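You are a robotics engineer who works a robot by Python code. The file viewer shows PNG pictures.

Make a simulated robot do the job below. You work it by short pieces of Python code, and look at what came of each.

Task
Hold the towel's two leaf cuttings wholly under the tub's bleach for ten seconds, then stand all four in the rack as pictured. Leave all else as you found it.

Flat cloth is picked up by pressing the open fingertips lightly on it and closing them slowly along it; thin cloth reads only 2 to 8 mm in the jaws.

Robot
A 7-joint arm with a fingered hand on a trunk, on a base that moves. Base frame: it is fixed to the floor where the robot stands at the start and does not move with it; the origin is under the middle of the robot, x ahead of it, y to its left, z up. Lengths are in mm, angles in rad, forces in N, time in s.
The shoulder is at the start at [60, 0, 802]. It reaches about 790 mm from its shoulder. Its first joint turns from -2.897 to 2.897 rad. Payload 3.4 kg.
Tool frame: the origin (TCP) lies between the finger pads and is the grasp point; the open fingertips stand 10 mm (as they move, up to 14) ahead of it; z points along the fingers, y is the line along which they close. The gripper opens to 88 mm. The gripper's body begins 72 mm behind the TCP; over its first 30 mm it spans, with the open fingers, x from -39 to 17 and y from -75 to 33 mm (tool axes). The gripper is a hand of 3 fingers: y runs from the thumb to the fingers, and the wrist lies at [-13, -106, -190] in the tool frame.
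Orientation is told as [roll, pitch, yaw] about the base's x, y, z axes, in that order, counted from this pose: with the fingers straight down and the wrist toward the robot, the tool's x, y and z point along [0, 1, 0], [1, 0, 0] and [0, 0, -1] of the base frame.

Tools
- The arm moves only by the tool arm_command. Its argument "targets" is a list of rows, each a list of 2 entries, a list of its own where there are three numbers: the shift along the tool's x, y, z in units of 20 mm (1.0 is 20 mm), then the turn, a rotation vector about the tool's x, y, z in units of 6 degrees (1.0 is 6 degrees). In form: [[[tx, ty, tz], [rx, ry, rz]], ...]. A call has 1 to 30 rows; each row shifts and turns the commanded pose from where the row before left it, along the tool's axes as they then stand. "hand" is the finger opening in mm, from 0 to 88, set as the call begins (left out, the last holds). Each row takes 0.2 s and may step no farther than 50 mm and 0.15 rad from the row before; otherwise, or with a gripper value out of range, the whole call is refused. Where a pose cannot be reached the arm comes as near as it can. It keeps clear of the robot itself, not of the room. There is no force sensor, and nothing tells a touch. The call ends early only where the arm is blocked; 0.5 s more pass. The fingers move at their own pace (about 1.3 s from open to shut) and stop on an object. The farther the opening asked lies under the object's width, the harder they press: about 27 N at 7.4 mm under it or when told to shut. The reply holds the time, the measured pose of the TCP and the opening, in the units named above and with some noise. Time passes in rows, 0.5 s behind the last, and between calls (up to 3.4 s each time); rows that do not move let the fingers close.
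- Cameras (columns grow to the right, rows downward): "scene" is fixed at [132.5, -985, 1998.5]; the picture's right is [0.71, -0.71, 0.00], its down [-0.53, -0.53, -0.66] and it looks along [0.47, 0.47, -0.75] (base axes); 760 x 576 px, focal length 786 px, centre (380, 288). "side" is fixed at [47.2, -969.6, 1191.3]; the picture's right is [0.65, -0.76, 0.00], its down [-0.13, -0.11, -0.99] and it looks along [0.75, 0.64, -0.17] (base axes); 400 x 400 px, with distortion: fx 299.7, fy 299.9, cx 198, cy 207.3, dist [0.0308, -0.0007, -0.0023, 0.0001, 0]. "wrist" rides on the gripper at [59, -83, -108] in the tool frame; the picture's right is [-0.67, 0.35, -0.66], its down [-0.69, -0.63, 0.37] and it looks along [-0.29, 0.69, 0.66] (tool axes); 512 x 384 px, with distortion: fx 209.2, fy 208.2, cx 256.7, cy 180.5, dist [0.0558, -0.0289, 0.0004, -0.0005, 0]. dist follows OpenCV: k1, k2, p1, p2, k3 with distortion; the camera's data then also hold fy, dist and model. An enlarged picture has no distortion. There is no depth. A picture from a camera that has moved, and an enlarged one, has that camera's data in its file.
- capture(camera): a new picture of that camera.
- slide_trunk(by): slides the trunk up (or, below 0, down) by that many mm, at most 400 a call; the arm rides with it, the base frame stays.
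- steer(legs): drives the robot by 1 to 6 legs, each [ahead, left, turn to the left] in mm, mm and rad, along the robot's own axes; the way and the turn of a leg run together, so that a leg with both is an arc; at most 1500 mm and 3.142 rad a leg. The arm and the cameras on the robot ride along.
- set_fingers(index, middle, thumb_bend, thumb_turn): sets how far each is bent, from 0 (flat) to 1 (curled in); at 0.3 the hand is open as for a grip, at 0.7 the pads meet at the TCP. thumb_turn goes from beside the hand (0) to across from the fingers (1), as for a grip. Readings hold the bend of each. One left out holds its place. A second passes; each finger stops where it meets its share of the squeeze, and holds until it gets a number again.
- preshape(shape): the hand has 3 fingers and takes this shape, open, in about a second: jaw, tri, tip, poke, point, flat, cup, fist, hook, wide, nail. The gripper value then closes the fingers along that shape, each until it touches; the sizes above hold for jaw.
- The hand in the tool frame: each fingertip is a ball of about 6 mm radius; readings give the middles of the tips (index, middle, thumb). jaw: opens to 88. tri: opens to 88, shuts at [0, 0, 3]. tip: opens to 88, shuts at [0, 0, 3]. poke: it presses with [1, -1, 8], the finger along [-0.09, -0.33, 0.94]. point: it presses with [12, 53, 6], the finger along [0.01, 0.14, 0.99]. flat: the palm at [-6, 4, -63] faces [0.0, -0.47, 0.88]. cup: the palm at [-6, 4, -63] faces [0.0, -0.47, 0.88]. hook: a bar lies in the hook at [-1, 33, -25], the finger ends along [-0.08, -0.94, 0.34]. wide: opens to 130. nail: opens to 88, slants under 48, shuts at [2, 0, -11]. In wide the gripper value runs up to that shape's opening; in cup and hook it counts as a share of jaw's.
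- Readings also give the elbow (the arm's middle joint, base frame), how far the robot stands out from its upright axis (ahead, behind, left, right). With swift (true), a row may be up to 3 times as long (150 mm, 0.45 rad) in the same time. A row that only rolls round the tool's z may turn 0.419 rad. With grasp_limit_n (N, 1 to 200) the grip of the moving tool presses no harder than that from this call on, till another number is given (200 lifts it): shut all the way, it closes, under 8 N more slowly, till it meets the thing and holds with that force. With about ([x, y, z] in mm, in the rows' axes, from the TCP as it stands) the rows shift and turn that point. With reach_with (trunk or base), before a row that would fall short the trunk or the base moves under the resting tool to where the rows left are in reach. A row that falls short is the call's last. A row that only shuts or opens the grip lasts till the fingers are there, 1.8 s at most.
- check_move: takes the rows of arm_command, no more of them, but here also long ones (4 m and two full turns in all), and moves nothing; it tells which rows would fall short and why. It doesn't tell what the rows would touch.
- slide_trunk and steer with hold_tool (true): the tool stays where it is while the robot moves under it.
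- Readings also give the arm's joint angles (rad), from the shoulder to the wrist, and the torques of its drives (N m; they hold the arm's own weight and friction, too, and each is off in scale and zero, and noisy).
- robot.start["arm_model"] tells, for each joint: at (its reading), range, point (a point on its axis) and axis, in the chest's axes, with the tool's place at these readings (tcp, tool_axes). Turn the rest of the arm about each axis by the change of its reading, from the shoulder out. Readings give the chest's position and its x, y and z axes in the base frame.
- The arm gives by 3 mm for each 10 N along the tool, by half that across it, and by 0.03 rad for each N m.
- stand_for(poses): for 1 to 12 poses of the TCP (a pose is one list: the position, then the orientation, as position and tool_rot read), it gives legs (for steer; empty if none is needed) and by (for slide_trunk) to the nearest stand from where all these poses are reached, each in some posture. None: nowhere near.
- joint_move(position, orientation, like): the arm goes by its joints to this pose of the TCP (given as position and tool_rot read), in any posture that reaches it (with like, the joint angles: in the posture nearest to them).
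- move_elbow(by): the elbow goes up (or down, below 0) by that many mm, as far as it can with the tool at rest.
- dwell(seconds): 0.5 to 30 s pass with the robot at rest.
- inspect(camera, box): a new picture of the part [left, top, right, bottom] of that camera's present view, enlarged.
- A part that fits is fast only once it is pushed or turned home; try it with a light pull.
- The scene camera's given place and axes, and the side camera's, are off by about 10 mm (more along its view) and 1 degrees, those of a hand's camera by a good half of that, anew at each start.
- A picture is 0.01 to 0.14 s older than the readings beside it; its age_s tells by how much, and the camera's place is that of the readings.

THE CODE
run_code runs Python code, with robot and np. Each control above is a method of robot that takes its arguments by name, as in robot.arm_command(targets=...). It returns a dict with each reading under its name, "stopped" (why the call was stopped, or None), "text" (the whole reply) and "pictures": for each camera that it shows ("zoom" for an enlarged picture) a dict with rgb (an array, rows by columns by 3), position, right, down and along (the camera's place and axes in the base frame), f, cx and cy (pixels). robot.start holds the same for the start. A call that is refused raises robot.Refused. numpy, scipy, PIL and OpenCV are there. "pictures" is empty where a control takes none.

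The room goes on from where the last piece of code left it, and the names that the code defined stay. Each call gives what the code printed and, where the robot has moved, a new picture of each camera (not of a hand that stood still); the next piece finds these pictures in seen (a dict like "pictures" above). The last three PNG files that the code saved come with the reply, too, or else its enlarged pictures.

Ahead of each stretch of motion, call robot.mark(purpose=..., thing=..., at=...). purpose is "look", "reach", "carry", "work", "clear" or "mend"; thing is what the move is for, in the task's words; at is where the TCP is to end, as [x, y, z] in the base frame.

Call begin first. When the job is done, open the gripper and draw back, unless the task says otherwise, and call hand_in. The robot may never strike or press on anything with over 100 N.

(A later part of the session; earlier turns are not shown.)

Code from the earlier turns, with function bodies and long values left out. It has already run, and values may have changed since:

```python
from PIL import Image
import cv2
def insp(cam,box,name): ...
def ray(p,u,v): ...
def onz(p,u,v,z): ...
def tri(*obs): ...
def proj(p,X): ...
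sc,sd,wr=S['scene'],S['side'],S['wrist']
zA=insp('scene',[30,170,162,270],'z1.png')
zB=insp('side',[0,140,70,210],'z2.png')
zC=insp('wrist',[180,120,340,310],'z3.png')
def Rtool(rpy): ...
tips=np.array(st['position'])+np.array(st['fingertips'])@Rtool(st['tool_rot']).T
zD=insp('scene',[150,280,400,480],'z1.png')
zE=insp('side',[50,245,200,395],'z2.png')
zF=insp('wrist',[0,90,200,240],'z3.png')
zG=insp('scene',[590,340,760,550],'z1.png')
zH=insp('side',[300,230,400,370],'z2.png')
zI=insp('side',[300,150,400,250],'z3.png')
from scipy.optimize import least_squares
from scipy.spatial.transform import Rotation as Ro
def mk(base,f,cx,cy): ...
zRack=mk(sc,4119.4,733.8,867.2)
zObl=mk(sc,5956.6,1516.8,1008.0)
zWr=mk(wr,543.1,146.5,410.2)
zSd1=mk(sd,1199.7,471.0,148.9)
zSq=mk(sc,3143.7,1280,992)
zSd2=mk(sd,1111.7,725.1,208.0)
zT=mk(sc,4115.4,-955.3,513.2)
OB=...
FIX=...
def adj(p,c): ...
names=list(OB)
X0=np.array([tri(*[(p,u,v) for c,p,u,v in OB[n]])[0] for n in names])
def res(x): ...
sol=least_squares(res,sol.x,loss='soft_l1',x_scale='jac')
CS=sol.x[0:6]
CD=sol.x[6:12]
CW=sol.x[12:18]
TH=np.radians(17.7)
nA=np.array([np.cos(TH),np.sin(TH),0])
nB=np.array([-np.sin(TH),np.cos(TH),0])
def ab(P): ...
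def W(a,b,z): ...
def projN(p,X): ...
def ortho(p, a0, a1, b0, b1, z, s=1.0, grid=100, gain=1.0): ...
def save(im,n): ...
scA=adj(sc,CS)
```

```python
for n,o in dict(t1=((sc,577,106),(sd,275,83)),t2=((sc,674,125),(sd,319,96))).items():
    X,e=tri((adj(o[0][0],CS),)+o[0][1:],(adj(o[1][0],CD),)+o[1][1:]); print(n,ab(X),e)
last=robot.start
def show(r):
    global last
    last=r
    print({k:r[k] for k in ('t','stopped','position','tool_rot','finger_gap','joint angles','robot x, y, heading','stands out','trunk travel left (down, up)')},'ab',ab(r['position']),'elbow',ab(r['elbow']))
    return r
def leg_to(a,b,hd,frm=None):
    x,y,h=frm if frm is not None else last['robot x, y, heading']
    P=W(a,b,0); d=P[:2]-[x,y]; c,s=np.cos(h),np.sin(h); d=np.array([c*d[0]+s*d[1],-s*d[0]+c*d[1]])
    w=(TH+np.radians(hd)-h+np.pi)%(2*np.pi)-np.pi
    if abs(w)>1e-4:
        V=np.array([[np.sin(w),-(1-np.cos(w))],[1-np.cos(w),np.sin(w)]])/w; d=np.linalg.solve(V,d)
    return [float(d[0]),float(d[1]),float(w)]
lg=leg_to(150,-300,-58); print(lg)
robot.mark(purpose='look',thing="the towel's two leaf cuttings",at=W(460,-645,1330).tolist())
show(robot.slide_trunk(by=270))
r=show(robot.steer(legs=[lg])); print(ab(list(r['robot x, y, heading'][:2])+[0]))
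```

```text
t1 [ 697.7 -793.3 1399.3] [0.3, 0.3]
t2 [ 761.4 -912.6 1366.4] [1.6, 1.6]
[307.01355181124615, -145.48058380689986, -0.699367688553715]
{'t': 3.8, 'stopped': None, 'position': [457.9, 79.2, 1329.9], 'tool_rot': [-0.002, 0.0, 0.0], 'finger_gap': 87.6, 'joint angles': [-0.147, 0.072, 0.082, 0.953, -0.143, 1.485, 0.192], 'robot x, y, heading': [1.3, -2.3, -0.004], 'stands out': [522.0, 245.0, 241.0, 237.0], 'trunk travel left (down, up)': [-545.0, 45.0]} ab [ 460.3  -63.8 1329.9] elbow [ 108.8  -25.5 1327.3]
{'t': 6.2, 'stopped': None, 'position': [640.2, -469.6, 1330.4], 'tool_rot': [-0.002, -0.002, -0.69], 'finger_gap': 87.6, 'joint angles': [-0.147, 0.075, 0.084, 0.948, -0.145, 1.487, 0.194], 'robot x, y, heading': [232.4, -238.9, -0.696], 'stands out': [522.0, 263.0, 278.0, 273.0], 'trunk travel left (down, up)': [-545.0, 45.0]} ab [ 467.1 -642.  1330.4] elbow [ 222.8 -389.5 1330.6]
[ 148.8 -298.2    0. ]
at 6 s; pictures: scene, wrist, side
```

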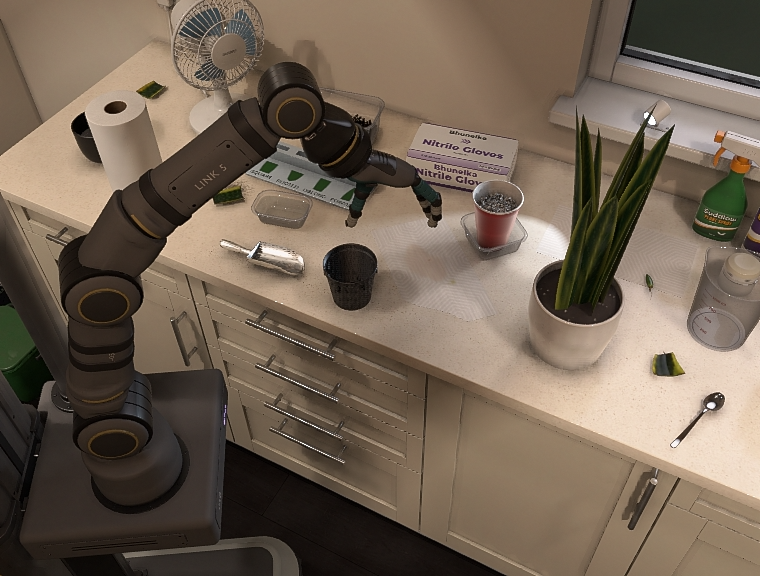

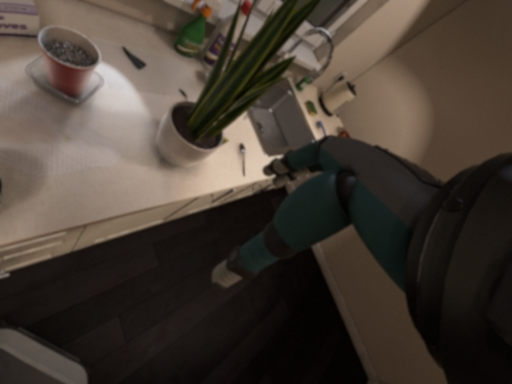

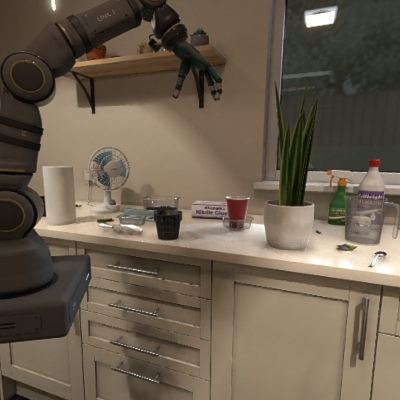

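```python
w1=seen['wrist']; s1=seen['scene']; d1=seen['side']; r1=last
zJ=insp('wrist',[90,10,220,110],'z1.png')
zK=insp('wrist',[230,30,380,170],'z2.png')
def pose(r): return np.array(r['position'],float),Rtool(r['tool_rot'])
P0,R0=pose(robot.start)
CWt=np.r_[R0.T@CW[:3],R0.T@CW[3:]]
def wadj(p,r,c=None):
    c=CWt if c is None else c
    P,R=pose(r); return adj(p,np.r_[R@c[:3],R@c[3:]])
save(ortho(wadj(w1,r1),550,1250,-1400,-400,912,1.0),'o1.png')
```

```text
z1.png (384, 512, 3) {'position': array([ 612. , -372.8, 1440. ]), 'right': array([-0.2, -0.7,  0.7]), 'down': array([-0.9, -0.1, -0.4]), 'along': array([ 0.4, -0.7, -0.7]), 'f': 817.8, 'cx': 643.5, 'cy': 654.1, 'age_s': 0.045}
z2.png (384, 512, 3) {'position': array([ 612. , -372.8, 1440. ]), 'right': array([-0.2, -0.7,  0.7]), 'down': array([-0.9, -0.1, -0.4]), 'along': array([ 0.4, -0.7, -0.7]), 'f': 583.1, 'cx': 123.8, 'cy': 412.9, 'age_s': 0.045}
at 6 s; pictures: z1.png, z2.png, o1.png
```

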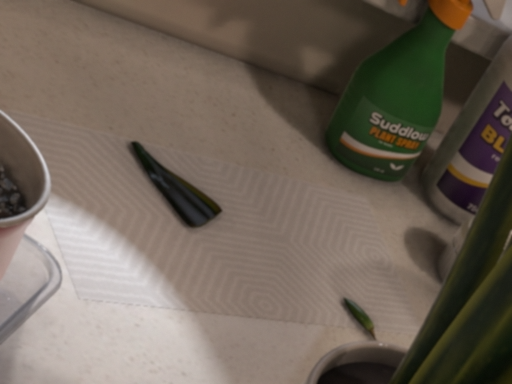

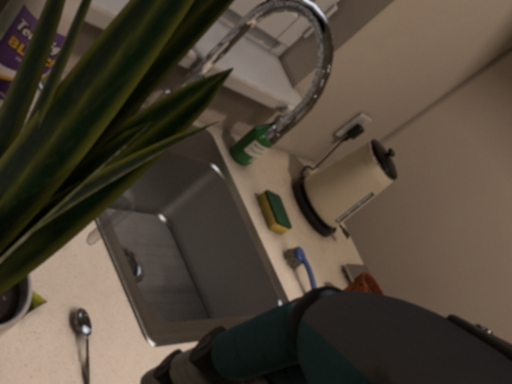

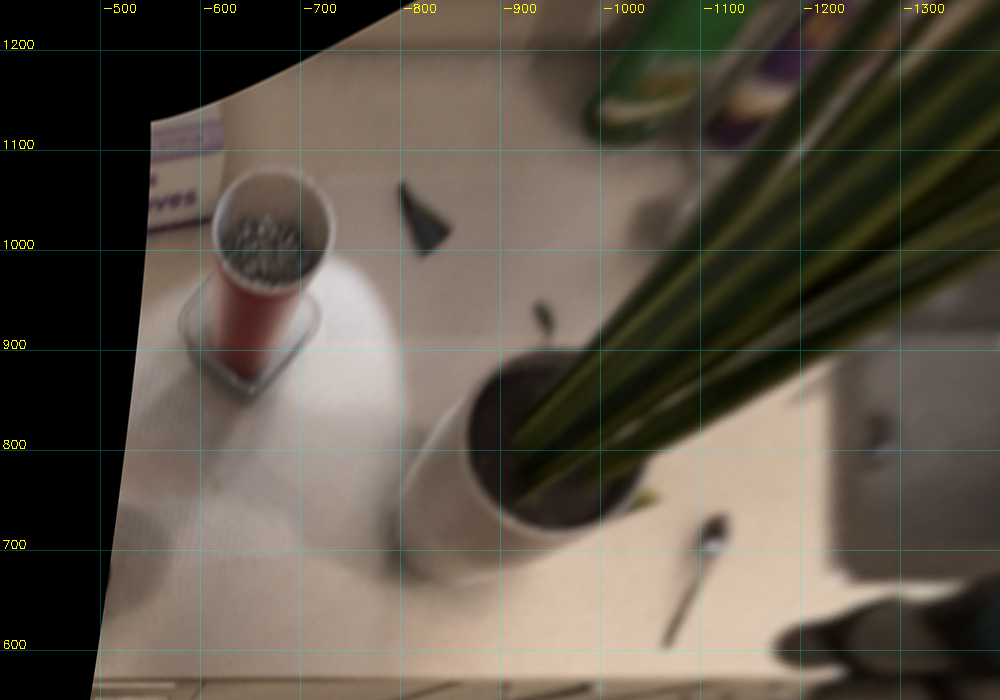

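```python
zL=insp('wrist',[110,35,165,80],'z1.png')
zM=insp('scene',[625,262,675,305],'z2.png')
ims=[]
zr=adj(insp('scene',[240,130,385,225],'tmp.png'),CS)
a=ortho(zr,830,960,-380,-80,916.5,4,grid=0,gain=1.5)
zo=adj(insp('scene',[190,165,270,225],'tmp.png'),CS); zs=adj(insp('scene',[110,60,190,120],'tmp.png'),CS); zp=adj(insp('scene',[628,335,708,395],'tmp.png'),CS)
b=np.hstack([ortho(zs,950,1050,235,335,917,4,grid=0,gain=1.5),ortho(zp,700,800,-1075,-975,917,4,grid=0,gain=1.3),ortho(zo,720,820,-155,-55,917,4,grid=0,gain=1.5)])
import os; os.remove('tmp.png')
save(np.vstack([a,b]),'o1.png')
```

```text
z1.png (384, 512, 3) {'position': array([ 612. , -372.8, 1440. ]), 'right': array([-0.2, -0.7,  0.7]), 'down': array([-0.9, -0.1, -0.4]), 'along': array([ 0.4, -0.7, -0.7]), 'f': 1814.2, 'cx': 1264.3, 'cy': 1239.0, 'age_s': 0.045}
z2.png (576, 760, 3) {'position': array([ 132.5, -985. , 1998.5]), 'right': array([ 0.7, -0.7,  0. ]), 'down': array([-0.5, -0.5, -0.7]), 'along': array([ 0.5,  0.5, -0.7]), 'f': 10527.9, 'cx': -3236.7, 'cy': 348.3, 'age_s': 0.032}
tmp.png (576, 760, 3) {'position': array([ 132.5, -985. , 1998.5]), 'right': array([ 0.7, -0.7,  0. ]), 'down': array([-0.5, -0.5, -0.7]), 'along': array([ 0.5,  0.5, -0.7]), 'f': 4119.4, 'cx': 733.8, 'cy': 867.2, 'age_s': 0.032}
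tmp.png (576, 760, 3) {'position': array([ 132.5, -985. , 1998.5]), 'right': array([ 0.7, -0.7,  0. ]), 'down': array([-0.5, -0.5, -0.7]), 'along': array([ 0.5,  0.5, -0.7]), 'f': 7466.4, 'cx': 1805.0, 'cy': 1171.5, 'age_s': 0.032}
tmp.png (576, 760, 3) {'position': array([ 132.5, -985. , 1998.5]), 'right': array([ 0.7, -0.7,  0. ]), 'down': array([-0.5, -0.5, -0.7]), 'along': array([ 0.5,  0.5, -0.7]), 'f': 7466.4, 'cx': 2565.0, 'cy': 2169.0, 'age_s': 0.032}
tmp.png (576, 760, 3) {'position': array([ 132.5, -985. , 1998.5]), 'right': array([ 0.7, -0.7,  0. ]), 'down': array([-0.5, -0.5, -0.7]), 'along': array([ 0.5,  0.5, -0.7]), 'f': 7466.4, 'cx': -2356.0, 'cy': -443.5, 'age_s': 0.032}
at 6 s; pictures: z1.png, z2.png, o1.png
```

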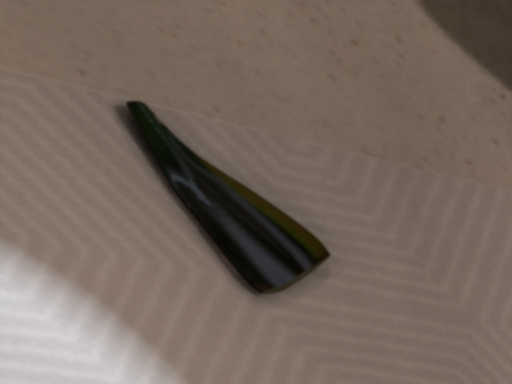

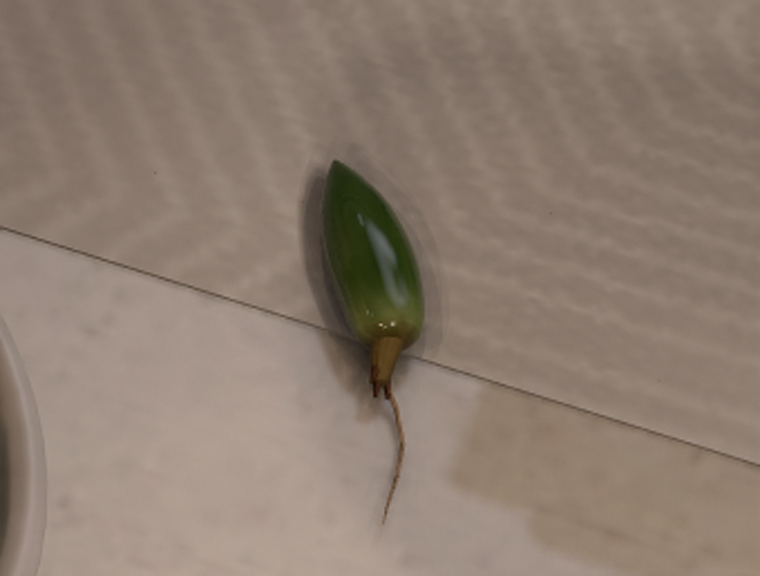

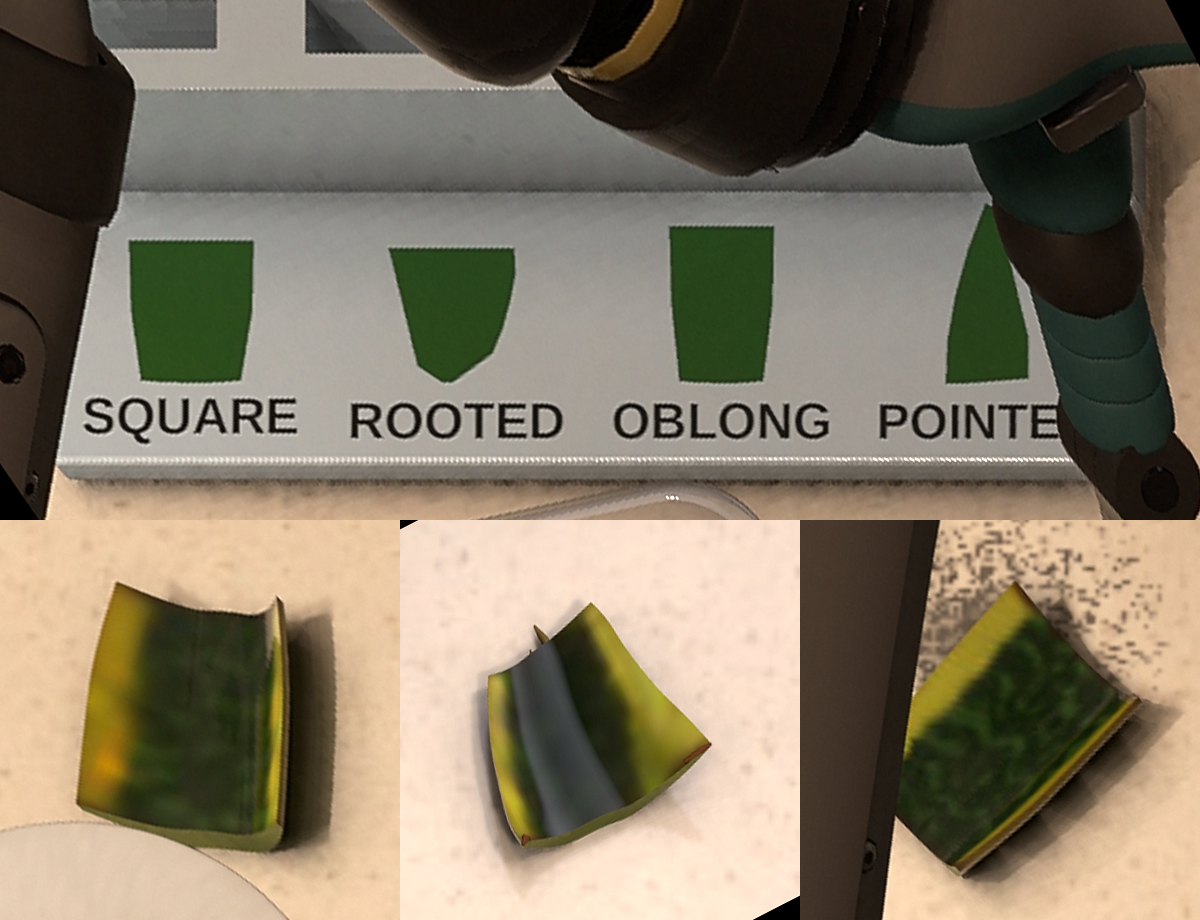

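```python
zN=insp('scene',[0,340,320,576],'z1.png')
zO=insp('side',[0,200,140,400],'z2.png')
def inrobot(P,r):
    x,y,h=r['robot x, y, heading']; d=np.array(P)-[x,y,0]; c,s=np.cos(h),np.sin(h)
    return np.array([c*d[0]+s*d[1],-s*d[0]+c*d[1],d[2]])
scA=adj(s1,CS); sdA=adj(d1,CD)
for o in [((220,371),(88,257)),((219,512),(70,303))]:
    X,e=tri((scA,)+o[0],(sdA,)+o[1]); print(inrobot(X,r1),e)
for z in (100,200,300): print(z,[inrobot(onz(scA,u,v,z),r1) for u,v in ((260,537),(290,549),(303,572))])
print(r1['chest position'],r1['chest axes'])
# contrast-enhanced top view to look for faint sheets
im=ortho(adj(sc,CS),560,1200,-1200,440,912,0.9,grid=0)
g=cv2.cvtColor(im,cv2.COLOR_RGB2LAB); g[...,0]=cv2.createCLAHE(4,(12,5)).apply(g[...,0]); 
g[...,2]=np.clip((g[...,2].astype(int)-140)*3+135,0,255)
save(cv2.cvtColor(g,cv2.COLOR_LAB2RGB),'o1.png')
```

```text
z1.png (576, 760, 3) {'position': array([ 132.5, -985. , 1998.5]), 'right': array([ 0.7, -0.7,  0. ]), 'down': array([-0.5, -0.5, -0.7]), 'along': array([ 0.5,  0.5, -0.7]), 'f': 1866.6, 'cx': 902.5, 'cy': -108.0, 'age_s': 0.032}
z2.png (400, 400, 3) {'position': array([  47.2, -969.6, 1191.3]), 'right': array([ 0.6, -0.8,  0. ]), 'down': array([-0.1, -0.1, -1. ]), 'along': array([ 0.8,  0.6, -0.2]), 'f': 605.1, 'cx': 412.4, 'cy': 14.5, 'age_s': 0.051}
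[170.4 185.4 903.1] [1.1, 1.1]
[180.  -72.2 893.8] [2.3, 2.3]
100 [array([136.9, 252.7, 100. ]), array([212.7, 214.3, 100. ]), array([244.3, 152.8, 100. ])]
200 [array([150.5, 206.1, 200. ]), array([222.3, 169.8, 200. ]), array([252.3, 111.4, 200. ])]
300 [array([164.1, 159.5, 300. ]), array([232. , 125.2, 300. ]), array([260.3,  70.1, 300. ])]
[235.2, -239.0, 1071.2] [[0.771, -0.6368, 0.0008], [0.6368, 0.771, -0.0009], [-0.0001, 0.0012, 1.0]]
at 6 s; pictures: z1.png, z2.png, o1.png
```

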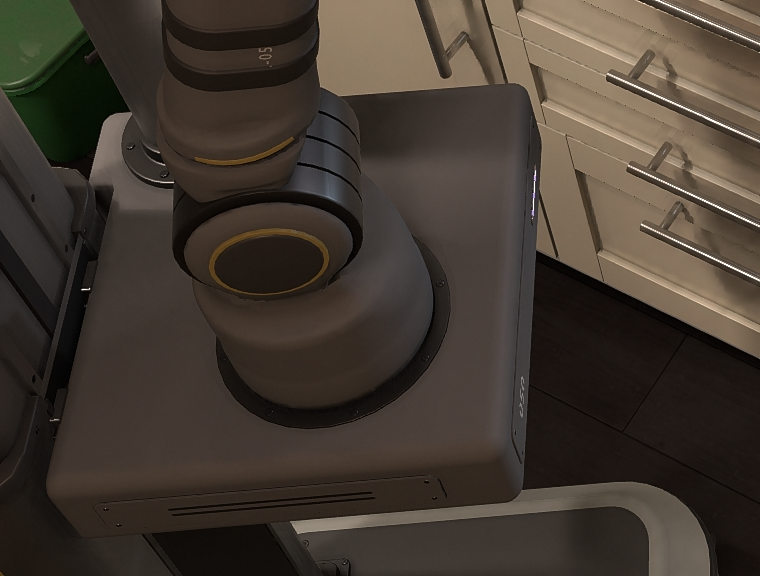

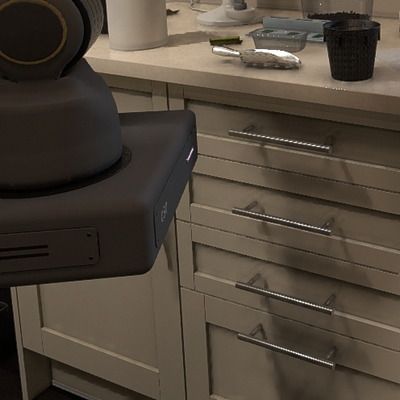

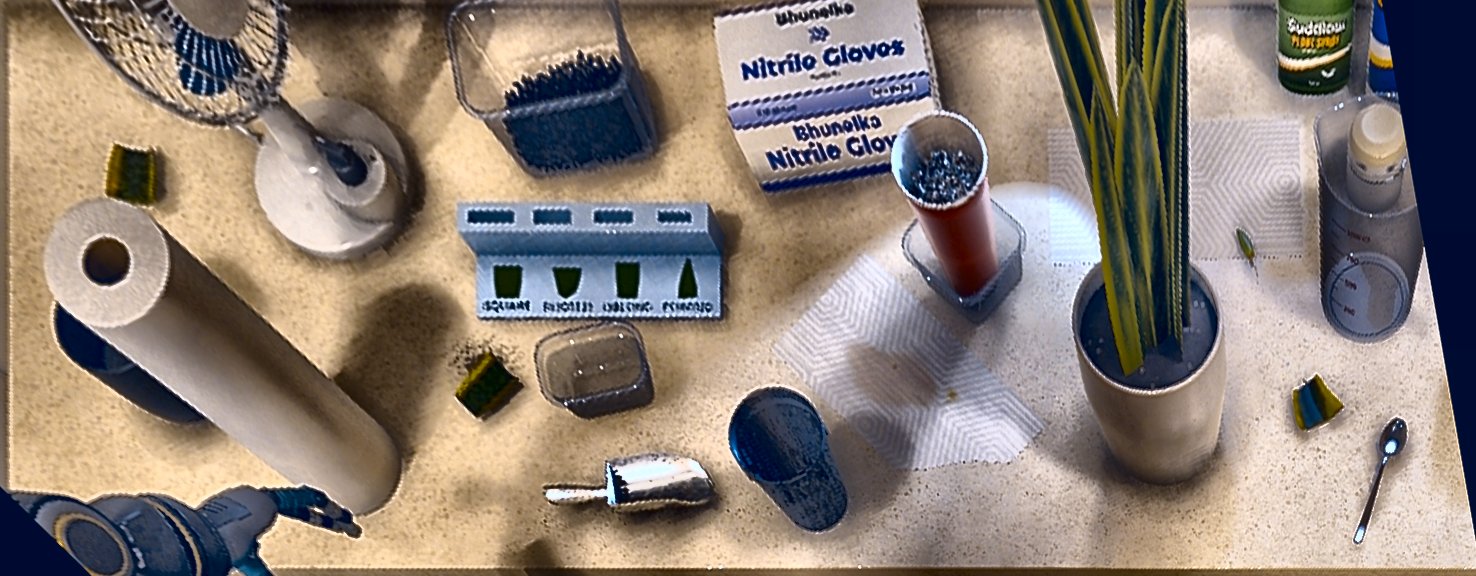

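```python
zT1=insp('scene',[245,180,320,237],'z1.png')
zT2=insp('side',[112,200,152,240],'z2.png')
zT3=insp('scene',[455,195,535,265],'z3.png')
```

```text
z1.png (576, 760, 3) {'position': array([ 132.5, -985. , 1998.5]), 'right': array([ 0.7, -0.7,  0. ]), 'down': array([-0.5, -0.5, -0.7]), 'along': array([ 0.5,  0.5, -0.7]), 'f': 7942.1, 'cx': 1365.3, 'cy': 1091.4, 'age_s': 0.032}
z2.png (400, 400, 3) {'position': array([  47.2, -969.6, 1191.3]), 'right': array([ 0.6, -0.8,  0. ]), 'down': array([-0.1, -0.1, -1. ]), 'along': array([ 0.8,  0.6, -0.2]), 'f': 3000.3, 'cx': 859.7, 'cy': 72.5, 'age_s': 0.051}
z3.png (576, 760, 3) {'position': array([ 132.5, -985. , 1998.5]), 'right': array([ 0.7, -0.7,  0. ]), 'down': array([-0.5, -0.5, -0.7]), 'along': array([ 0.5,  0.5, -0.7]), 'f': 6467.1, 'cx': -566.3, 'cy': 765.3, 'age_s': 0.032}
at 6 s; pictures: z1.png, z2.png, z3.png
```

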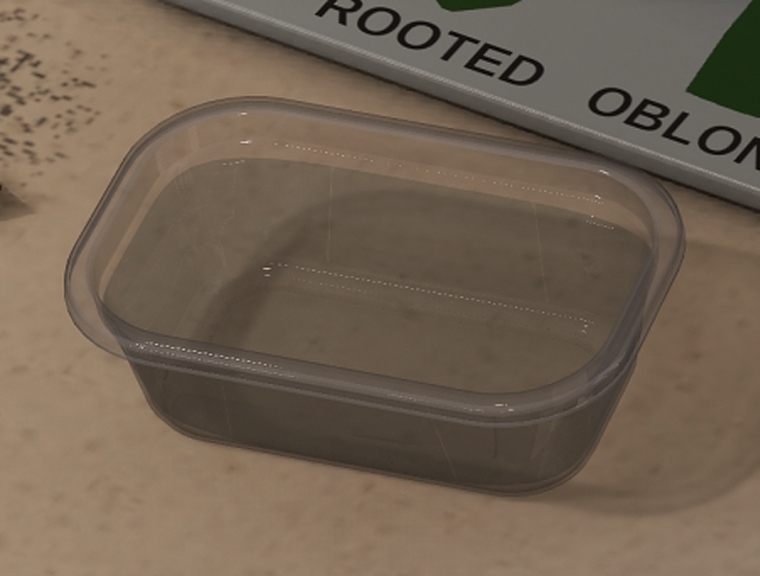

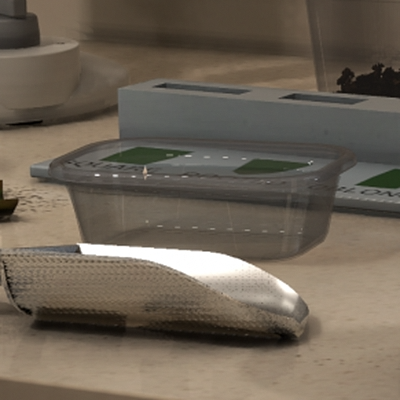

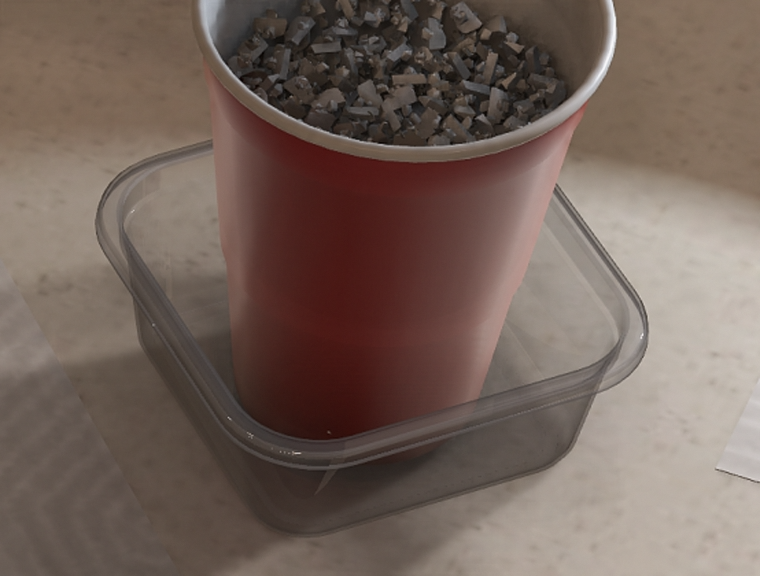

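```python
T1=adj(zT1,CS);T2=adj(zT2,CD)
print(ab(tri((T1,375,255),(T2,202,160))[0]))
def rrect(ca,cb,ang,hl,hw,r,z,n=12):
    pts=[]
    for k,(sx,sy) in enumerate(((1,1),(-1,1),(-1,-1),(1,-1))):
        for t in np.linspace(0,np.pi/2,n):
            pts.append((sx*(hw-r)+r*np.cos(t+k*np.pi/2),sy*(hl-r)+r*np.sin(t+k*np.pi/2)))
    pts=np.array(pts); c,s=np.cos(np.radians(ang)),np.sin(np.radians(ang))
    return np.array([W(ca+c*x-s*y,cb+s*x+c*y,z) for x,y in pts])
def draw(im,p,pts,col=(255,0,0),closed=True):
    u,v=projN(p,pts); cv2.polylines(im,[np.round(np.c_[u-.5,v-.5]*16).astype(np.int32)],closed,col,1,cv2.LINE_AA,4)
def sdr(P,ca,cb,ang,hl,hw,r):
    q=ab(P)[:2]-[ca,cb]; c,s=np.cos(np.radians(ang)),np.sin(np.radians(ang)); q=np.abs([c*q[0]+s*q[1],-s*q[0]+c*q[1]])-[hw-r,hl-r]
    return np.linalg.norm(np.maximum(q,0))+min(q.max(),0)-r
zt=947
pts=[(66,280),(78,237),(130,153),(180,112),(260,96),(450,128),(610,158),(660,183),(684,240),(668,290),(630,355),(590,398),(520,415),(350,388),(130,352),(85,325)]
f=least_squares(lambda x:[sdr(onz(T1,u,v,zt),*x) for u,v in pts],[780,-230,12,58,42,20]); print(f.x,f.fun)
im=T1['rgb'].copy(); im2=cv2.resize(T2['rgb'],(800,800)); T2b=dict(T2,f=T2['f']*2,cx=T2['cx']*2,cy=T2['cy']*2)
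ca,cb,ang,hl,hw,rr=f.x
for I,p in ((im,T1),(im2,T2b)):
    draw(I,p,rrect(ca,cb,ang,hl,hw,rr,zt))
    draw(I,p,rrect(ca,cb,ang,hl-5,hw-5,rr-5,zt),(255,255,0))
    draw(I,p,rrect(ca,cb,ang,hl-6.5,hw-6.5,rr-6,zt-11),(0,255,255))
    draw(I,p,rrect(ca,cb,ang,hl-11,hw-11,rr-9,913),(0,255,0))
save(im,'z1.png');save(im2,'z2.png')
zRk=adj(zRack,CS)
slots=[[(146,116),(163,101),(263,133),(247,150)],[(291,164),(308,147),(392,175),(375,194)],[(430,211),(445,195),(532,222),(517,241)],[(581,259),(595,245),(669,269),(656,285)]]
for s in slots: print([ab(onz(zRk,u,v,940.5))[:2] for u,v in s])
print([ab(onz(zRk,u,v,940.5))[:2] for u,v in ((112,123),(155,80),(724,268),(687,314))])
print([ab(onz(zRk,u,v,z))[:2] for u,v,z in ((119,171,916.5),(686,361,916.5),(28,266,916.5),(606,466,916.5),(606,474,912),(724,330,912))])
```

```text
[ 766.1 -239.8  946.4]
[ 766.3 -240.8   12.    58.7   38.7   24.9] [-0.3  0.3 -0.3  0.1  0.2  0.3 -0.  -0.5 -0.5  0.6 -0.4  0.8 -0.2 -0.8
  0.7  0. ]
[array([ 923.5, -103. ]), array([ 935.2, -103.8]), array([ 935.8, -152.6]), array([ 923.3, -152.7])]
[array([ 923.7, -173.7]), array([ 936.3, -174.1]), array([ 936.2, -214.5]), array([ 922.6, -214.6])]
[array([ 923.3, -240.1]), array([ 934.9, -240.4]), array([ 935.9, -280.5]), array([ 922.8, -281. ])]
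[array([ 924.6, -309.4]), array([ 934.7, -310.2]), array([ 935. , -343.8]), array([ 924. , -343.8])]
[array([913.2, -93. ]), array([945.6, -93. ]), array([ 945.4, -363.1]), array([ 914.1, -363.1])]
[array([912. , -93.6]), array([ 913.3, -362.5]), array([843.5, -94.4]), array([ 844.9, -363.9]), array([ 845.1, -363.6]), array([ 941.3, -364.7])]
at 6 s; pictures: z1.png, z2.png
```

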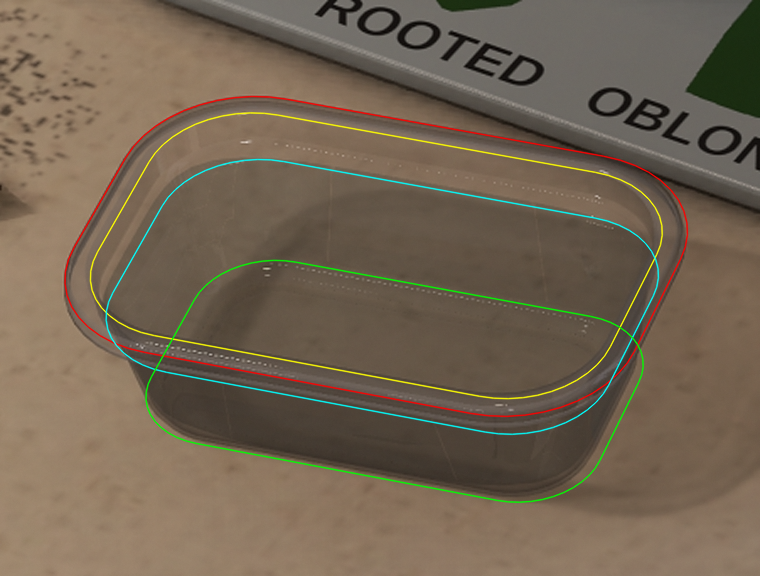

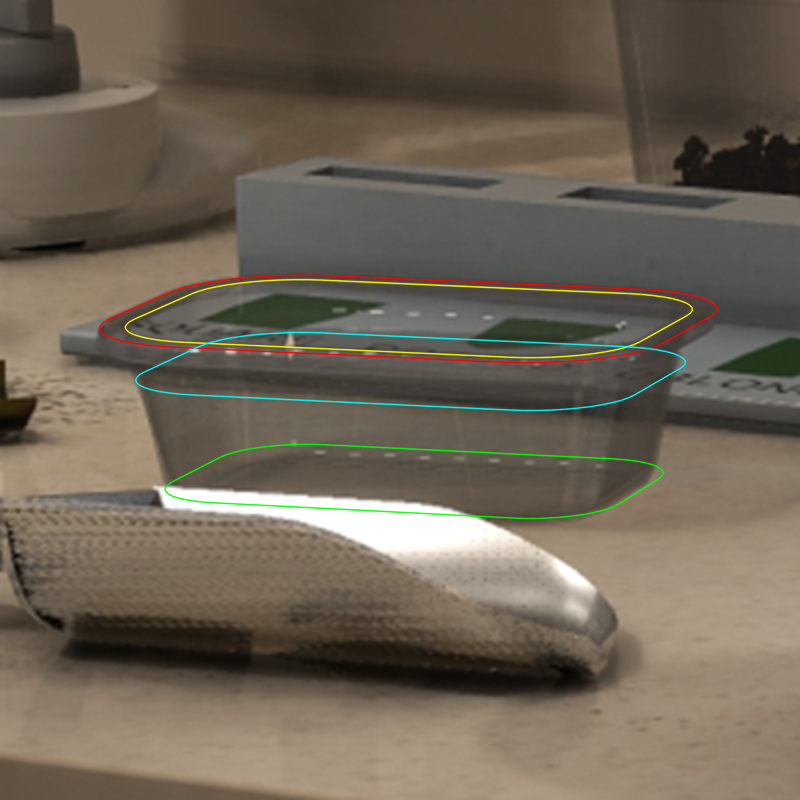

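```python
sc0=adj(sc,CS); sd0=adj(sd,CD); w1a=wadj(w1,r1)
def T(*o):
    X,e=tri(*o); return ab(X),e
print('potrim',T((sc0,578,293),(sd0,290,203.5),(w1a,197,124)))
print('cuprim',T((sc0,498,197),(sd0,238,198),(w1a,70,48)))
print('blackpot',T((sc0,350,263),(sd0,168,212)))
print('roll',T((sc0,115,107),(sd0,58,166.5)))
print('fan',T((sc0,228,51),(sd0,114,168)))
print('bowl',T((sc0,96,127),(sd0,44,197)))
print('jug',T((sc0,745,268),(sd0,366,196)))
print('glove',T((sc0,406,152),(sd0,191,205)))
print('soil',T((sc0,296,112),(sd0,141,197)))
for z in (1045,): print([ab(onz(sc0,u,v,z)) for u,v in ((533,290),(623,297),(578,326))])
AM=robot.start['arm_model']
JP=np.array(AM['point']);JA=np.array(AM['axis']);JA/=np.linalg.norm(JA,axis=1)[:,None];Q0=np.array(AM['at']);QR=np.array(AM['range'])
TCP0=np.array(AM['tcp']);RT0=np.array(AM['tool_axes']).T
u_,_,v_=np.linalg.svd(RT0);RT0=u_@v_
def rot(ax,t):
    K=np.array([[0,-ax[2],ax[1]],[ax[2],0,-ax[0]],[-ax[1],ax[0],0]]); return np.eye(3)+np.sin(t)*K+(1-np.cos(t))*K@K
def fk(q,chest):
    Pc,Rc=chest; R=Rc.copy(); t=Pc.copy(); pts=[];axs=[]
    for i in range(7):
        pts.append(R@JP[i]+t); axs.append(R@JA[i])
        Ri=rot(JA[i],q[i]-Q0[i]); t=t+R@(JP[i]-Ri@JP[i]); R=R@Ri
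    return R@TCP0+t,R@RT0,np.array(pts),np.array(axs)
def chest_of(r): return np.array(r['chest position'],float),np.array(r['chest axes'],float).T
def chest_at(a,b,hd,z): return W(a,b,z),rot([0,0,1],TH+np.radians(hd))
P,R,pts,_=fk(r1['joint angles'],chest_of(r1)); print(P,r1['position'],pts[3],r1['elbow'])
def ik(P,R,chest,q0,n=150):
    q=np.array(q0,float)
    for it in range(n):
        p,r,pts,axs=fk(q,chest)
        e=np.r_[(P-p)/300,Ro.from_matrix(R@r.T).as_rotvec()]
        if np.linalg.norm(e)<3e-4: break
        J=np.r_[np.cross(axs,p-pts).T/300,axs.T]
        dq=J.T@np.linalg.solve(J@J.T+2e-3*np.eye(6),e); dq*=min(1,.25/np.abs(dq).max())
        q=np.clip(q+dq,QR[:,0]+.02,QR[:,1]-.02)
    return q,np.linalg.norm(e[:3])*300,np.linalg.norm(e[3:])
print(np.linalg.norm(JP[3]-JP[1]),np.linalg.norm(JP[5]-JP[3]),RT0.T@(JP[5]-TCP0),RT0.T@JA[6])
```

```text
potrim (array([ 726.8, -851.9, 1041.5]), [4.9, 4.3, 3.6])
cuprim (array([ 897.3, -642.4, 1027.3]), [1.5, 2.2, 1.8])
blackpot (array([ 643.6, -467.4, 1001.4]), [0.1, 0.1])
roll (array([ 682.8,   51.3, 1141.1]), [0.4, 0.4])
fan (array([ 952.8,  -14.2, 1129.2]), [0.9, 0.9])
bowl (array([747.3, 210.6, 999.3]), [2.8, 2.8])
jug (array([  875.8, -1078.4,  1062.9]), [0.3, 0.3])
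glove (array([1004.4, -397.7,  968.1]), [0.6, 0.6])
soil (array([ 994.8, -136. ,  990.9]), [0.3, 0.3])
[array([ 690.1, -784.7, 1045. ]), array([ 741.5, -918.7, 1045. ]), array([ 650.8, -873.5, 1045. ])]
[ 639.3 -471.6 1330. ] [640.2, -469.6, 1330.4] [ 328.7 -303.  1328.7] [330.7, -303.3, 1330.6]
262.60997696203395 312.50159999590403 [ -12.7 -106.  -189.9] [0.  0.6 0.8]
at 6 s; pictures: none, as the robot has not moved
```

```python
ZC=912.
def ABm(P): P=np.atleast_2d(P); return np.c_[P@nA,P@nB,P[:,2]]
def d_cyl(Q,a,b,r,z0,z1):
    dr=np.hypot(Q[:,0]-a,Q[:,1]-b)-r; dz=np.maximum(Q[:,2]-z1,z0-Q[:,2])
    return np.hypot(np.maximum(dr,0),np.maximum(dz,0))+np.minimum(np.maximum(dr,dz),0)
def d_box(Q,lo,hi):
    d=np.maximum(np.array(lo)-Q,Q-np.array(hi)); return np.linalg.norm(np.maximum(d,0),axis=1)+np.minimum(d.max(1),0)
OBS={'pot':lambda Q:d_cyl(Q,727,-852,78,900,1045),'leaves':lambda Q:np.minimum(d_cyl(Q,727,-852,62,900,1220),d_cyl(Q,727,-852,85,1200,1410)),
'cup':lambda Q:d_cyl(Q,897,-642,48,900,1030),'cuptub':lambda Q:d_cyl(Q,897,-642,70,900,950),'blackpot':lambda Q:d_cyl(Q,644,-467,48,900,1003),'roll':lambda Q:d_cyl(Q,683,51,54,900,1143),
'bowl':lambda Q:d_cyl(Q,755,215,62,900,1002),'jug':lambda Q:d_cyl(Q,876,-1078,62,900,1066),'glove':lambda Q:d_box(Q,[990,-640,900],[1140,-395,972]),
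'soil':lambda Q:d_box(Q,[993,-315,900],[1125,-125,993]),'fanbase':lambda Q:d_cyl(Q,1000,72,84,900,965),'fan':lambda Q:d_box(Q,[900,-80,1020],[1100,130,1250]),
'sill':lambda Q:d_box(Q,[1135,-2000,1030],[1400,-640,1075]),'wall':lambda Q:1190-Q[:,0],'lwall':lambda Q:np.where(Q[:,0]>0,435-Q[:,1],999),'spray':lambda Q:d_cyl(Q,1135,-1020,48,900,1150),
'counter':lambda Q:d_box(Q,[568,-2500,0],[1300,430,ZC]),'tub':lambda Q:d_box(Q,[722,-303,900],[810,-179,947]),'rack':lambda Q:d_box(Q,[912,-364,900],[946,-92,941]),'scoop':lambda Q:d_box(Q,[630,-360,900],[690,-165,940])}
HS=np.array([[-13,-106,-190,56],[-13,-82,-158,48],[-13,-58,-126,44],[-8,-35,-92,27],[-5,-5,-75,22],[-2,25,-58,19],[59,-83,-108,20],[45,-95,-125,22],[0,-38,-60,14],[0,-38,-35,11],[-2,48,-32,14]],float)
def spheres(q,chest):
    p,r,pts,_=fk(q,chest); S=[]
    for t in np.linspace(0,1,5): S.append(np.r_[pts[1]+(pts[3]-pts[1])*t,62])
    for t in np.linspace(0.1,1,8): S.append(np.r_[pts[3]+(pts[5]-pts[3])*t,52 if t<.4 else 44])
    for h in HS: S.append(np.r_[p+r@h[:3],h[3]])
    return np.array(S)
def clear(q,chest,k=3,skip=()):
    S=spheres(q,chest); Q=ABm(S[:,:3]); out=[]
    for n,f in OBS.items():
        if n in skip: continue
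        d=f(Q)-S[:,3]; out.append((round(float(d.min())),n,int(d.argmin())))
    return sorted(out)[:k]
def dirv(az): return W(np.cos(np.radians(az)),np.sin(np.radians(az)),0)
UP=np.array([0,0,1.])
def Rg(azx,lean,roll=0):
    # tool x horizontal part toward azimuth azx; lean>0: fingers point toward +x side (camera high); y = x rotated -90
    X=dirv(azx); Y=np.cross(X,UP); l=np.radians(lean)
    R=np.c_[np.cos(l)*X+np.sin(l)*UP,Y,-np.cos(l)*UP+np.sin(l)*X]
    return rot(X,np.radians(roll))@R
def swivel_ik(P,R,chest,sw=0):
    # returns solution with elbow near given swivel
    sh=chest[0]+chest[1]@JP[1]; wp=P+R@np.array([-12.7,-106,-189.9]); d=chest[1].T@(wp-sh)
    az=np.arctan2(d[1],d[0]); best=None
    for q5,q6,q7 in ((0,1.0,0),(1.2,1.,-1.2),(-1.2,1.,1.2),(1.5,1,0),(-1.5,1,0)):
        q,ep,er=ik(P,R,chest,[-az,0.9,0,1.3,q5,q6,q7])
        sc_=ep+er*300+abs(q[2])*3+abs(q[4])+abs(q[6])
        if best is None or sc_<best[0]: best=(sc_,q,ep,er)
    return best[1:],np.linalg.norm(d)
Pp=W(1030,-823,919)
np.set_printoptions(precision=2)
for az in (31,20,10):
  for lean in (25,35,45):
    for bb in (-500,-580,-660):
        ch=chest_at(312,bb,0,1090)
        (q,ep,er),dist=swivel_ik(Pp,Rg(az,lean),ch)
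        print(az,lean,bb,round(dist),round(ep),q,clear(q,ch,skip=('counter',)))
```

```text
31 25 -500 594 19 [ 0.43  1.43 -0.33  0.3   0.34  0.65  0.64] [(38, 'pot', 10), (39, 'cup', 13), (42, 'leaves', 10)]
31 25 -580 561 0 [ 0.26  1.22 -0.28  0.69  0.17  0.5   0.8 ] [(29, 'leaves', 9), (43, 'pot', 10), (49, 'cup', 13)]
31 25 -660 538 0 [ 0.02  1.09 -0.41  0.97  0.16  0.4   0.97] [(21, 'leaves', 8), (46, 'pot', 10), (49, 'cup', 13)]
31 35 -500 581 5 [ 0.51  1.45 -0.12  0.29  0.36  0.55  0.55] [(11, 'pot', 10), (20, 'leaves', 10), (53, 'cup', 13)]
31 35 -580 545 0 [ 0.34  1.13 -0.13  0.9   0.33  0.27  0.61] [(9, 'leaves', 9), (20, 'pot', 10), (56, 'cup', 13)]
31 35 -660 519 0 [ 0.1   1.01 -0.28  1.14  0.34  0.17  0.78] [(1, 'leaves', 9), (23, 'pot', 10), (56, 'cup', 13)]
31 45 -500 571 0 [0.61 1.39 0.15 0.48 0.45 0.38 0.31] [(-13, 'pot', 10), (-1, 'leaves', 10), (64, 'cup', 20)]
31 45 -580 532 0 [0.55 1.11 0.21 1.02 0.49 0.08 0.28] [(-18, 'leaves', 9), (-9, 'pot', 11), (64, 'cup', 20)]
31 45 -660 504 0 [ 0.37  0.98  0.12  1.25  0.51 -0.07  0.42] [(-31, 'leaves', 9), (-9, 'pot', 11), (64, 'cup', 20)]
20 25 -500 592 17 [ 0.36  1.4  -0.44  0.36  0.22  0.66  0.98] [(21, 'cup', 13), (58, 'pot', 10), (62, 'cuptub', 15)]
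20 25 -580 563 0 [ 0.15  1.26 -0.47  0.66  0.13  0.57  1.14] [(30, 'cup', 13), (54, 'leaves', 9), (59, 'pot', 9)]
20 25 -660 543 0 [ 0.25  1.09  0.17  0.91 -0.9   0.62  1.76] [(8, 'leaves', 7), (30, 'cup', 13), (49, 'pot', 9)]
20 35 -500 574 0 [ 0.42  1.42 -0.32  0.37  0.26  0.51  0.94] [(28, 'cup', 13), (35, 'pot', 10), (46, 'leaves', 10)]
20 35 -580 542 0 [ 0.14  1.15 -0.44  0.93  0.3   0.29  1.02] [(28, 'cup', 13), (43, 'leaves', 9), (43, 'pot', 10)]
20 35 -660 520 0 [ 0.18  1.   -0.03  1.13 -0.94  0.33  2.04] [(11, 'leaves', 7), (28, 'cup', 13), (35, 'pot', 10)]
20 45 -500 559 0 [ 0.46  1.27 -0.12  0.71  0.45  0.21  0.66] [(18, 'pot', 10), (30, 'leaves', 10), (33, 'cup', 13)]
20 45 -580 525 0 [ 0.26  1.08 -0.21  1.08  0.53  0.03  0.71] [(18, 'pot', 11), (24, 'leaves', 10), (33, 'cup', 13)]
20 45 -660 502 0 [-0.04  1.02 -0.42  1.27  0.61 -0.02  0.87] [(18, 'pot', 11), (20, 'leaves', 9), (33, 'cup', 13)]
10 25 -500 597 20 [ 0.38  1.55 -0.53  0.08  0.11  0.85  1.29] [(7, 'cup', 13), (53, 'cuptub', 15), (59, 'blackpot', 4)]
10 25 -580 570 0 [ 0.33  1.31  0.2   0.51 -0.83  0.8   1.64] [(17, 'cup', 13), (53, 'leaves', 7), (59, 'pot', 7)]
10 25 -660 554 0 [ 0.18  1.15  0.11  0.79 -0.88  0.78  1.9 ] [(17, 'cup', 13), (24, 'leaves', 7), (58, 'pot', 7)]
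10 35 -500 574 0 [ 0.33  1.44 -0.55  0.36  0.23  0.57  1.29] [(6, 'cup', 13), (55, 'cuptub', 15), (58, 'pot', 10)]
10 35 -580 546 0 [ 0.33  1.13  0.08  0.88 -0.94  0.48  1.99] [(6, 'cup', 13), (49, 'leaves', 9), (54, 'pot', 10)]
10 35 -660 528 0 [ 0.14  1.04 -0.02  1.06 -1.02  0.51  2.24] [(6, 'cup', 13), (25, 'leaves', 7), (51, 'pot', 10)]
10 45 -500 556 0 [ 0.47  1.24  0.05  0.76 -0.81  0.25  1.89] [(3, 'cup', 13), (40, 'cuptub', 14), (41, 'pot', 10)]
10 45 -580 526 0 [-0.03  1.18 -0.67  1.08  0.58  0.12  1.16] [(3, 'cup', 13), (40, 'cuptub', 14), (46, 'pot', 13)]
10 45 -660 507 0 [ 0.01  1.01 -0.25  1.23  1.82 -0.28 -0.33] [(3, 'cup', 13), (37, 'leaves', 9), (37, 'pot', 10)]
at 6 s; pictures: none, as the robot has not moved
```

```python
from scipy.spatial.transform import Slerp, RotationSpline
from scipy.interpolate import CubicSpline, PchipInterpolator
np.set_printoptions(precision=1)
LOG=[]   # (reading, pictures)
LOG.append((robot.start,robot.start['pictures'])); LOG.append((r1,dict(scene=s1,side=d1,wrist=w1)))
def arc(lg,frm,n=11):
    x,y,h=frm; out=[]
    for t in np.linspace(0,1,n):
        w=lg[2]*t; d=np.array(lg[:2])*t
        if abs(w)>1e-6: d=np.array([[np.sin(w),-(1-np.cos(w))],[1-np.cos(w),np.sin(w)]])/w@d
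        c,s=np.cos(h),np.sin(h); p=ab([x+c*d[0]-s*d[1],y+s*d[0]+c*d[1],0]); out.append((p[0],p[1],np.degrees(h+w-TH)))
    return out
def check_drive(lg,frm=None,q=None):
    frm=last['robot x, y, heading'] if frm is None else frm; q=last['joint angles'] if q is None else q
    for a,b,hd in arc(lg,frm):
        h=np.radians(hd); front=a+190*(abs(np.cos(h))+abs(np.sin(h)))+65
        print(round(a),round(b),round(hd),'front',round(front),clear(q,chest_at(a,b,hd,last['chest position'][2]),2))
lg=leg_to(320,-570,0); print(lg); check_drive(lg)
```

```text
[293.1209089129911, -162.44894436478998, 1.0049232776029964]
149 -298 -58 front 476 [(194, 'leaves', 23), (357, 'counter', 0)]
152 -332 -52 front 484 [(163, 'leaves', 23), (349, 'counter', 0)]
159 -364 -46 front 493 [(138, 'leaves', 23), (338, 'counter', 0)]
170 -396 -40 front 502 [(122, 'leaves', 23), (325, 'counter', 0)]
183 -427 -35 front 512 [(117, 'leaves', 23), (308, 'blackpot', 0)]
200 -456 -29 front 523 [(123, 'leaves', 23), (289, 'blackpot', 0)]
219 -484 -23 front 533 [(141, 'leaves', 23), (269, 'blackpot', 0)]
241 -509 -17 front 544 [(166, 'leaves', 23), (249, 'blackpot', 0)]
265 -532 -12 front 554 [(184, 'leaves', 15), (227, 'blackpot', 0)]
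292 -552 -6 front 565 [(201, 'leaves', 15), (205, 'blackpot', 0)]
320 -570 0 front 575 [(183, 'blackpot', 0), (184, 'counter', 0)]
at 6 s; pictures: none, as the robot has not moved
```

```python
robot.mark(purpose='reach',thing='pointed leaf cutting on the towel',at=W(1030,-823,920).tolist())
r=show(robot.preshape(shape='tip')); print(r['fingertips'],r['bend'])
r=show(robot.steer(legs=[lg])); print(ab(list(r['robot x, y, heading'][:2])+[0]),np.degrees(r['robot x, y, heading'][2]-TH))
LOG.append((r,r['pictures'])); print(r['pictures'].keys())
```

```text
{'t': 7.1, 'stopped': None, 'position': [640.5, -469.9, 1330.2], 'tool_rot': [-0.002, 0.0, -0.69], 'finger_gap': 85.8, 'joint angles': [-0.147, 0.075, 0.084, 0.948, -0.145, 1.487, 0.194], 'robot x, y, heading': [232.3, -238.7, -0.695], 'stands out': [514.0, 263.0, 278.0, 273.0], 'trunk travel left (down, up)': [-545.0, 45.0]} ab [ 467.3 -642.4 1330.2] elbow [ 222.8 -389.5 1330.6]
[[0.3, 47.7, 1.9], [-6.8, -3.8, -37.9], [0.2, -50.3, 1.2]] [0.31, 0.91, 0.33, 0.97]
{'t': 10.1, 'stopped': None, 'position': [893.0, -229.9, 1329.7], 'tool_rot': [-0.002, -0.001, 0.308], 'finger_gap': 85.7, 'joint angles': [-0.147, 0.075, 0.084, 0.948, -0.145, 1.487, 0.194], 'robot x, y, heading': [481.6, -443.4, 0.307], 'stands out': [514.0, 280.0, 269.0, 274.0], 'trunk travel left (down, up)': [-545.0, 45.0]} ab [ 780.8 -490.5 1329.7] elbow [ 435.6 -560.7 1329.8]
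[ 324.  -568.8    0. ] -0.11019568948372666
dict_keys([])
at 10 s; pictures: scene, wrist, side
```

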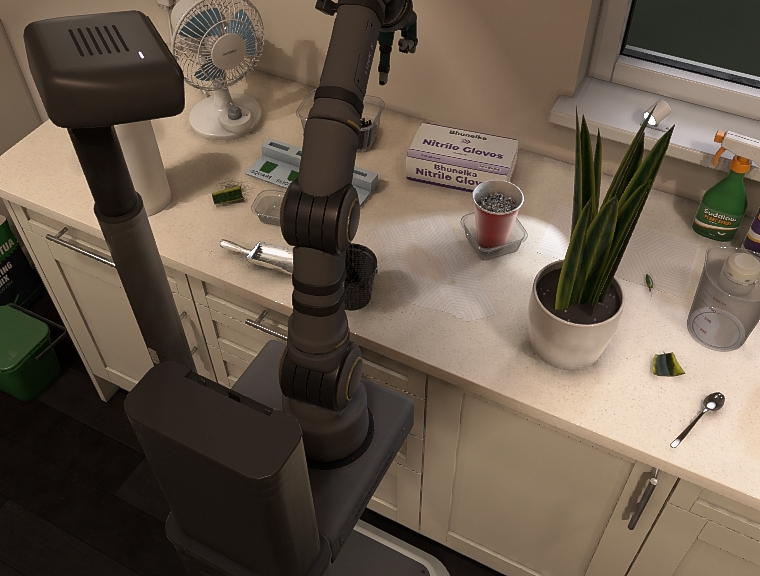

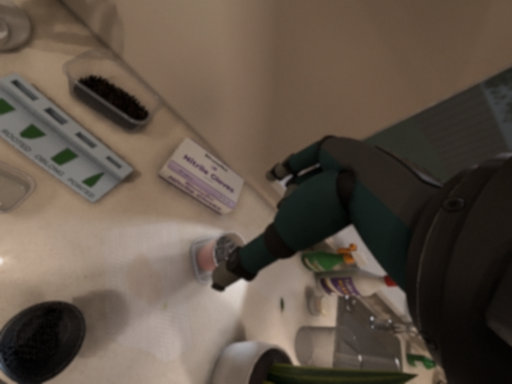

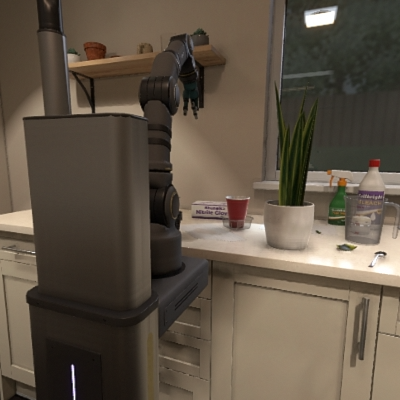

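```python
r2=last; w2=seen['wrist']; LOG[-1]=(r2,dict(seen))
zP=insp('wrist',[0,65,150,215],'z1.png')
zQ=insp('wrist',[150,130,300,320],'z2.png')
zU=insp('scene',[395,110,535,215],'z3.png')
```

```text
z1.png (384, 512, 3) {'position': array([ 795.5, -199.9, 1438.7]), 'right': array([ 0.5, -0.5,  0.7]), 'down': array([-0.4, -0.8, -0.4]), 'along': array([ 0.7, -0.1, -0.7]), 'f': 537.7, 'cx': 717.0, 'cy': 296.1, 'age_s': 0.04}
z2.png (384, 512, 3) {'position': array([ 795.5, -199.9, 1438.7]), 'right': array([ 0.5, -0.5,  0.7]), 'down': array([-0.4, -0.8, -0.4]), 'along': array([ 0.7, -0.1, -0.7]), 'f': 427.5, 'cx': 319.3, 'cy': 103.1, 'age_s': 0.04}
z3.png (576, 760, 3) {'position': array([ 132.5, -985. , 1998.5]), 'right': array([ 0.7, -0.7,  0. ]), 'down': array([-0.5, -0.5, -0.7]), 'along': array([ 0.5,  0.5, -0.7]), 'f': 4266.5, 'cx': -81.4, 'cy': 969.3, 'age_s': 0.026}
at 10 s; pictures: z1.png, z2.png, z3.png
```

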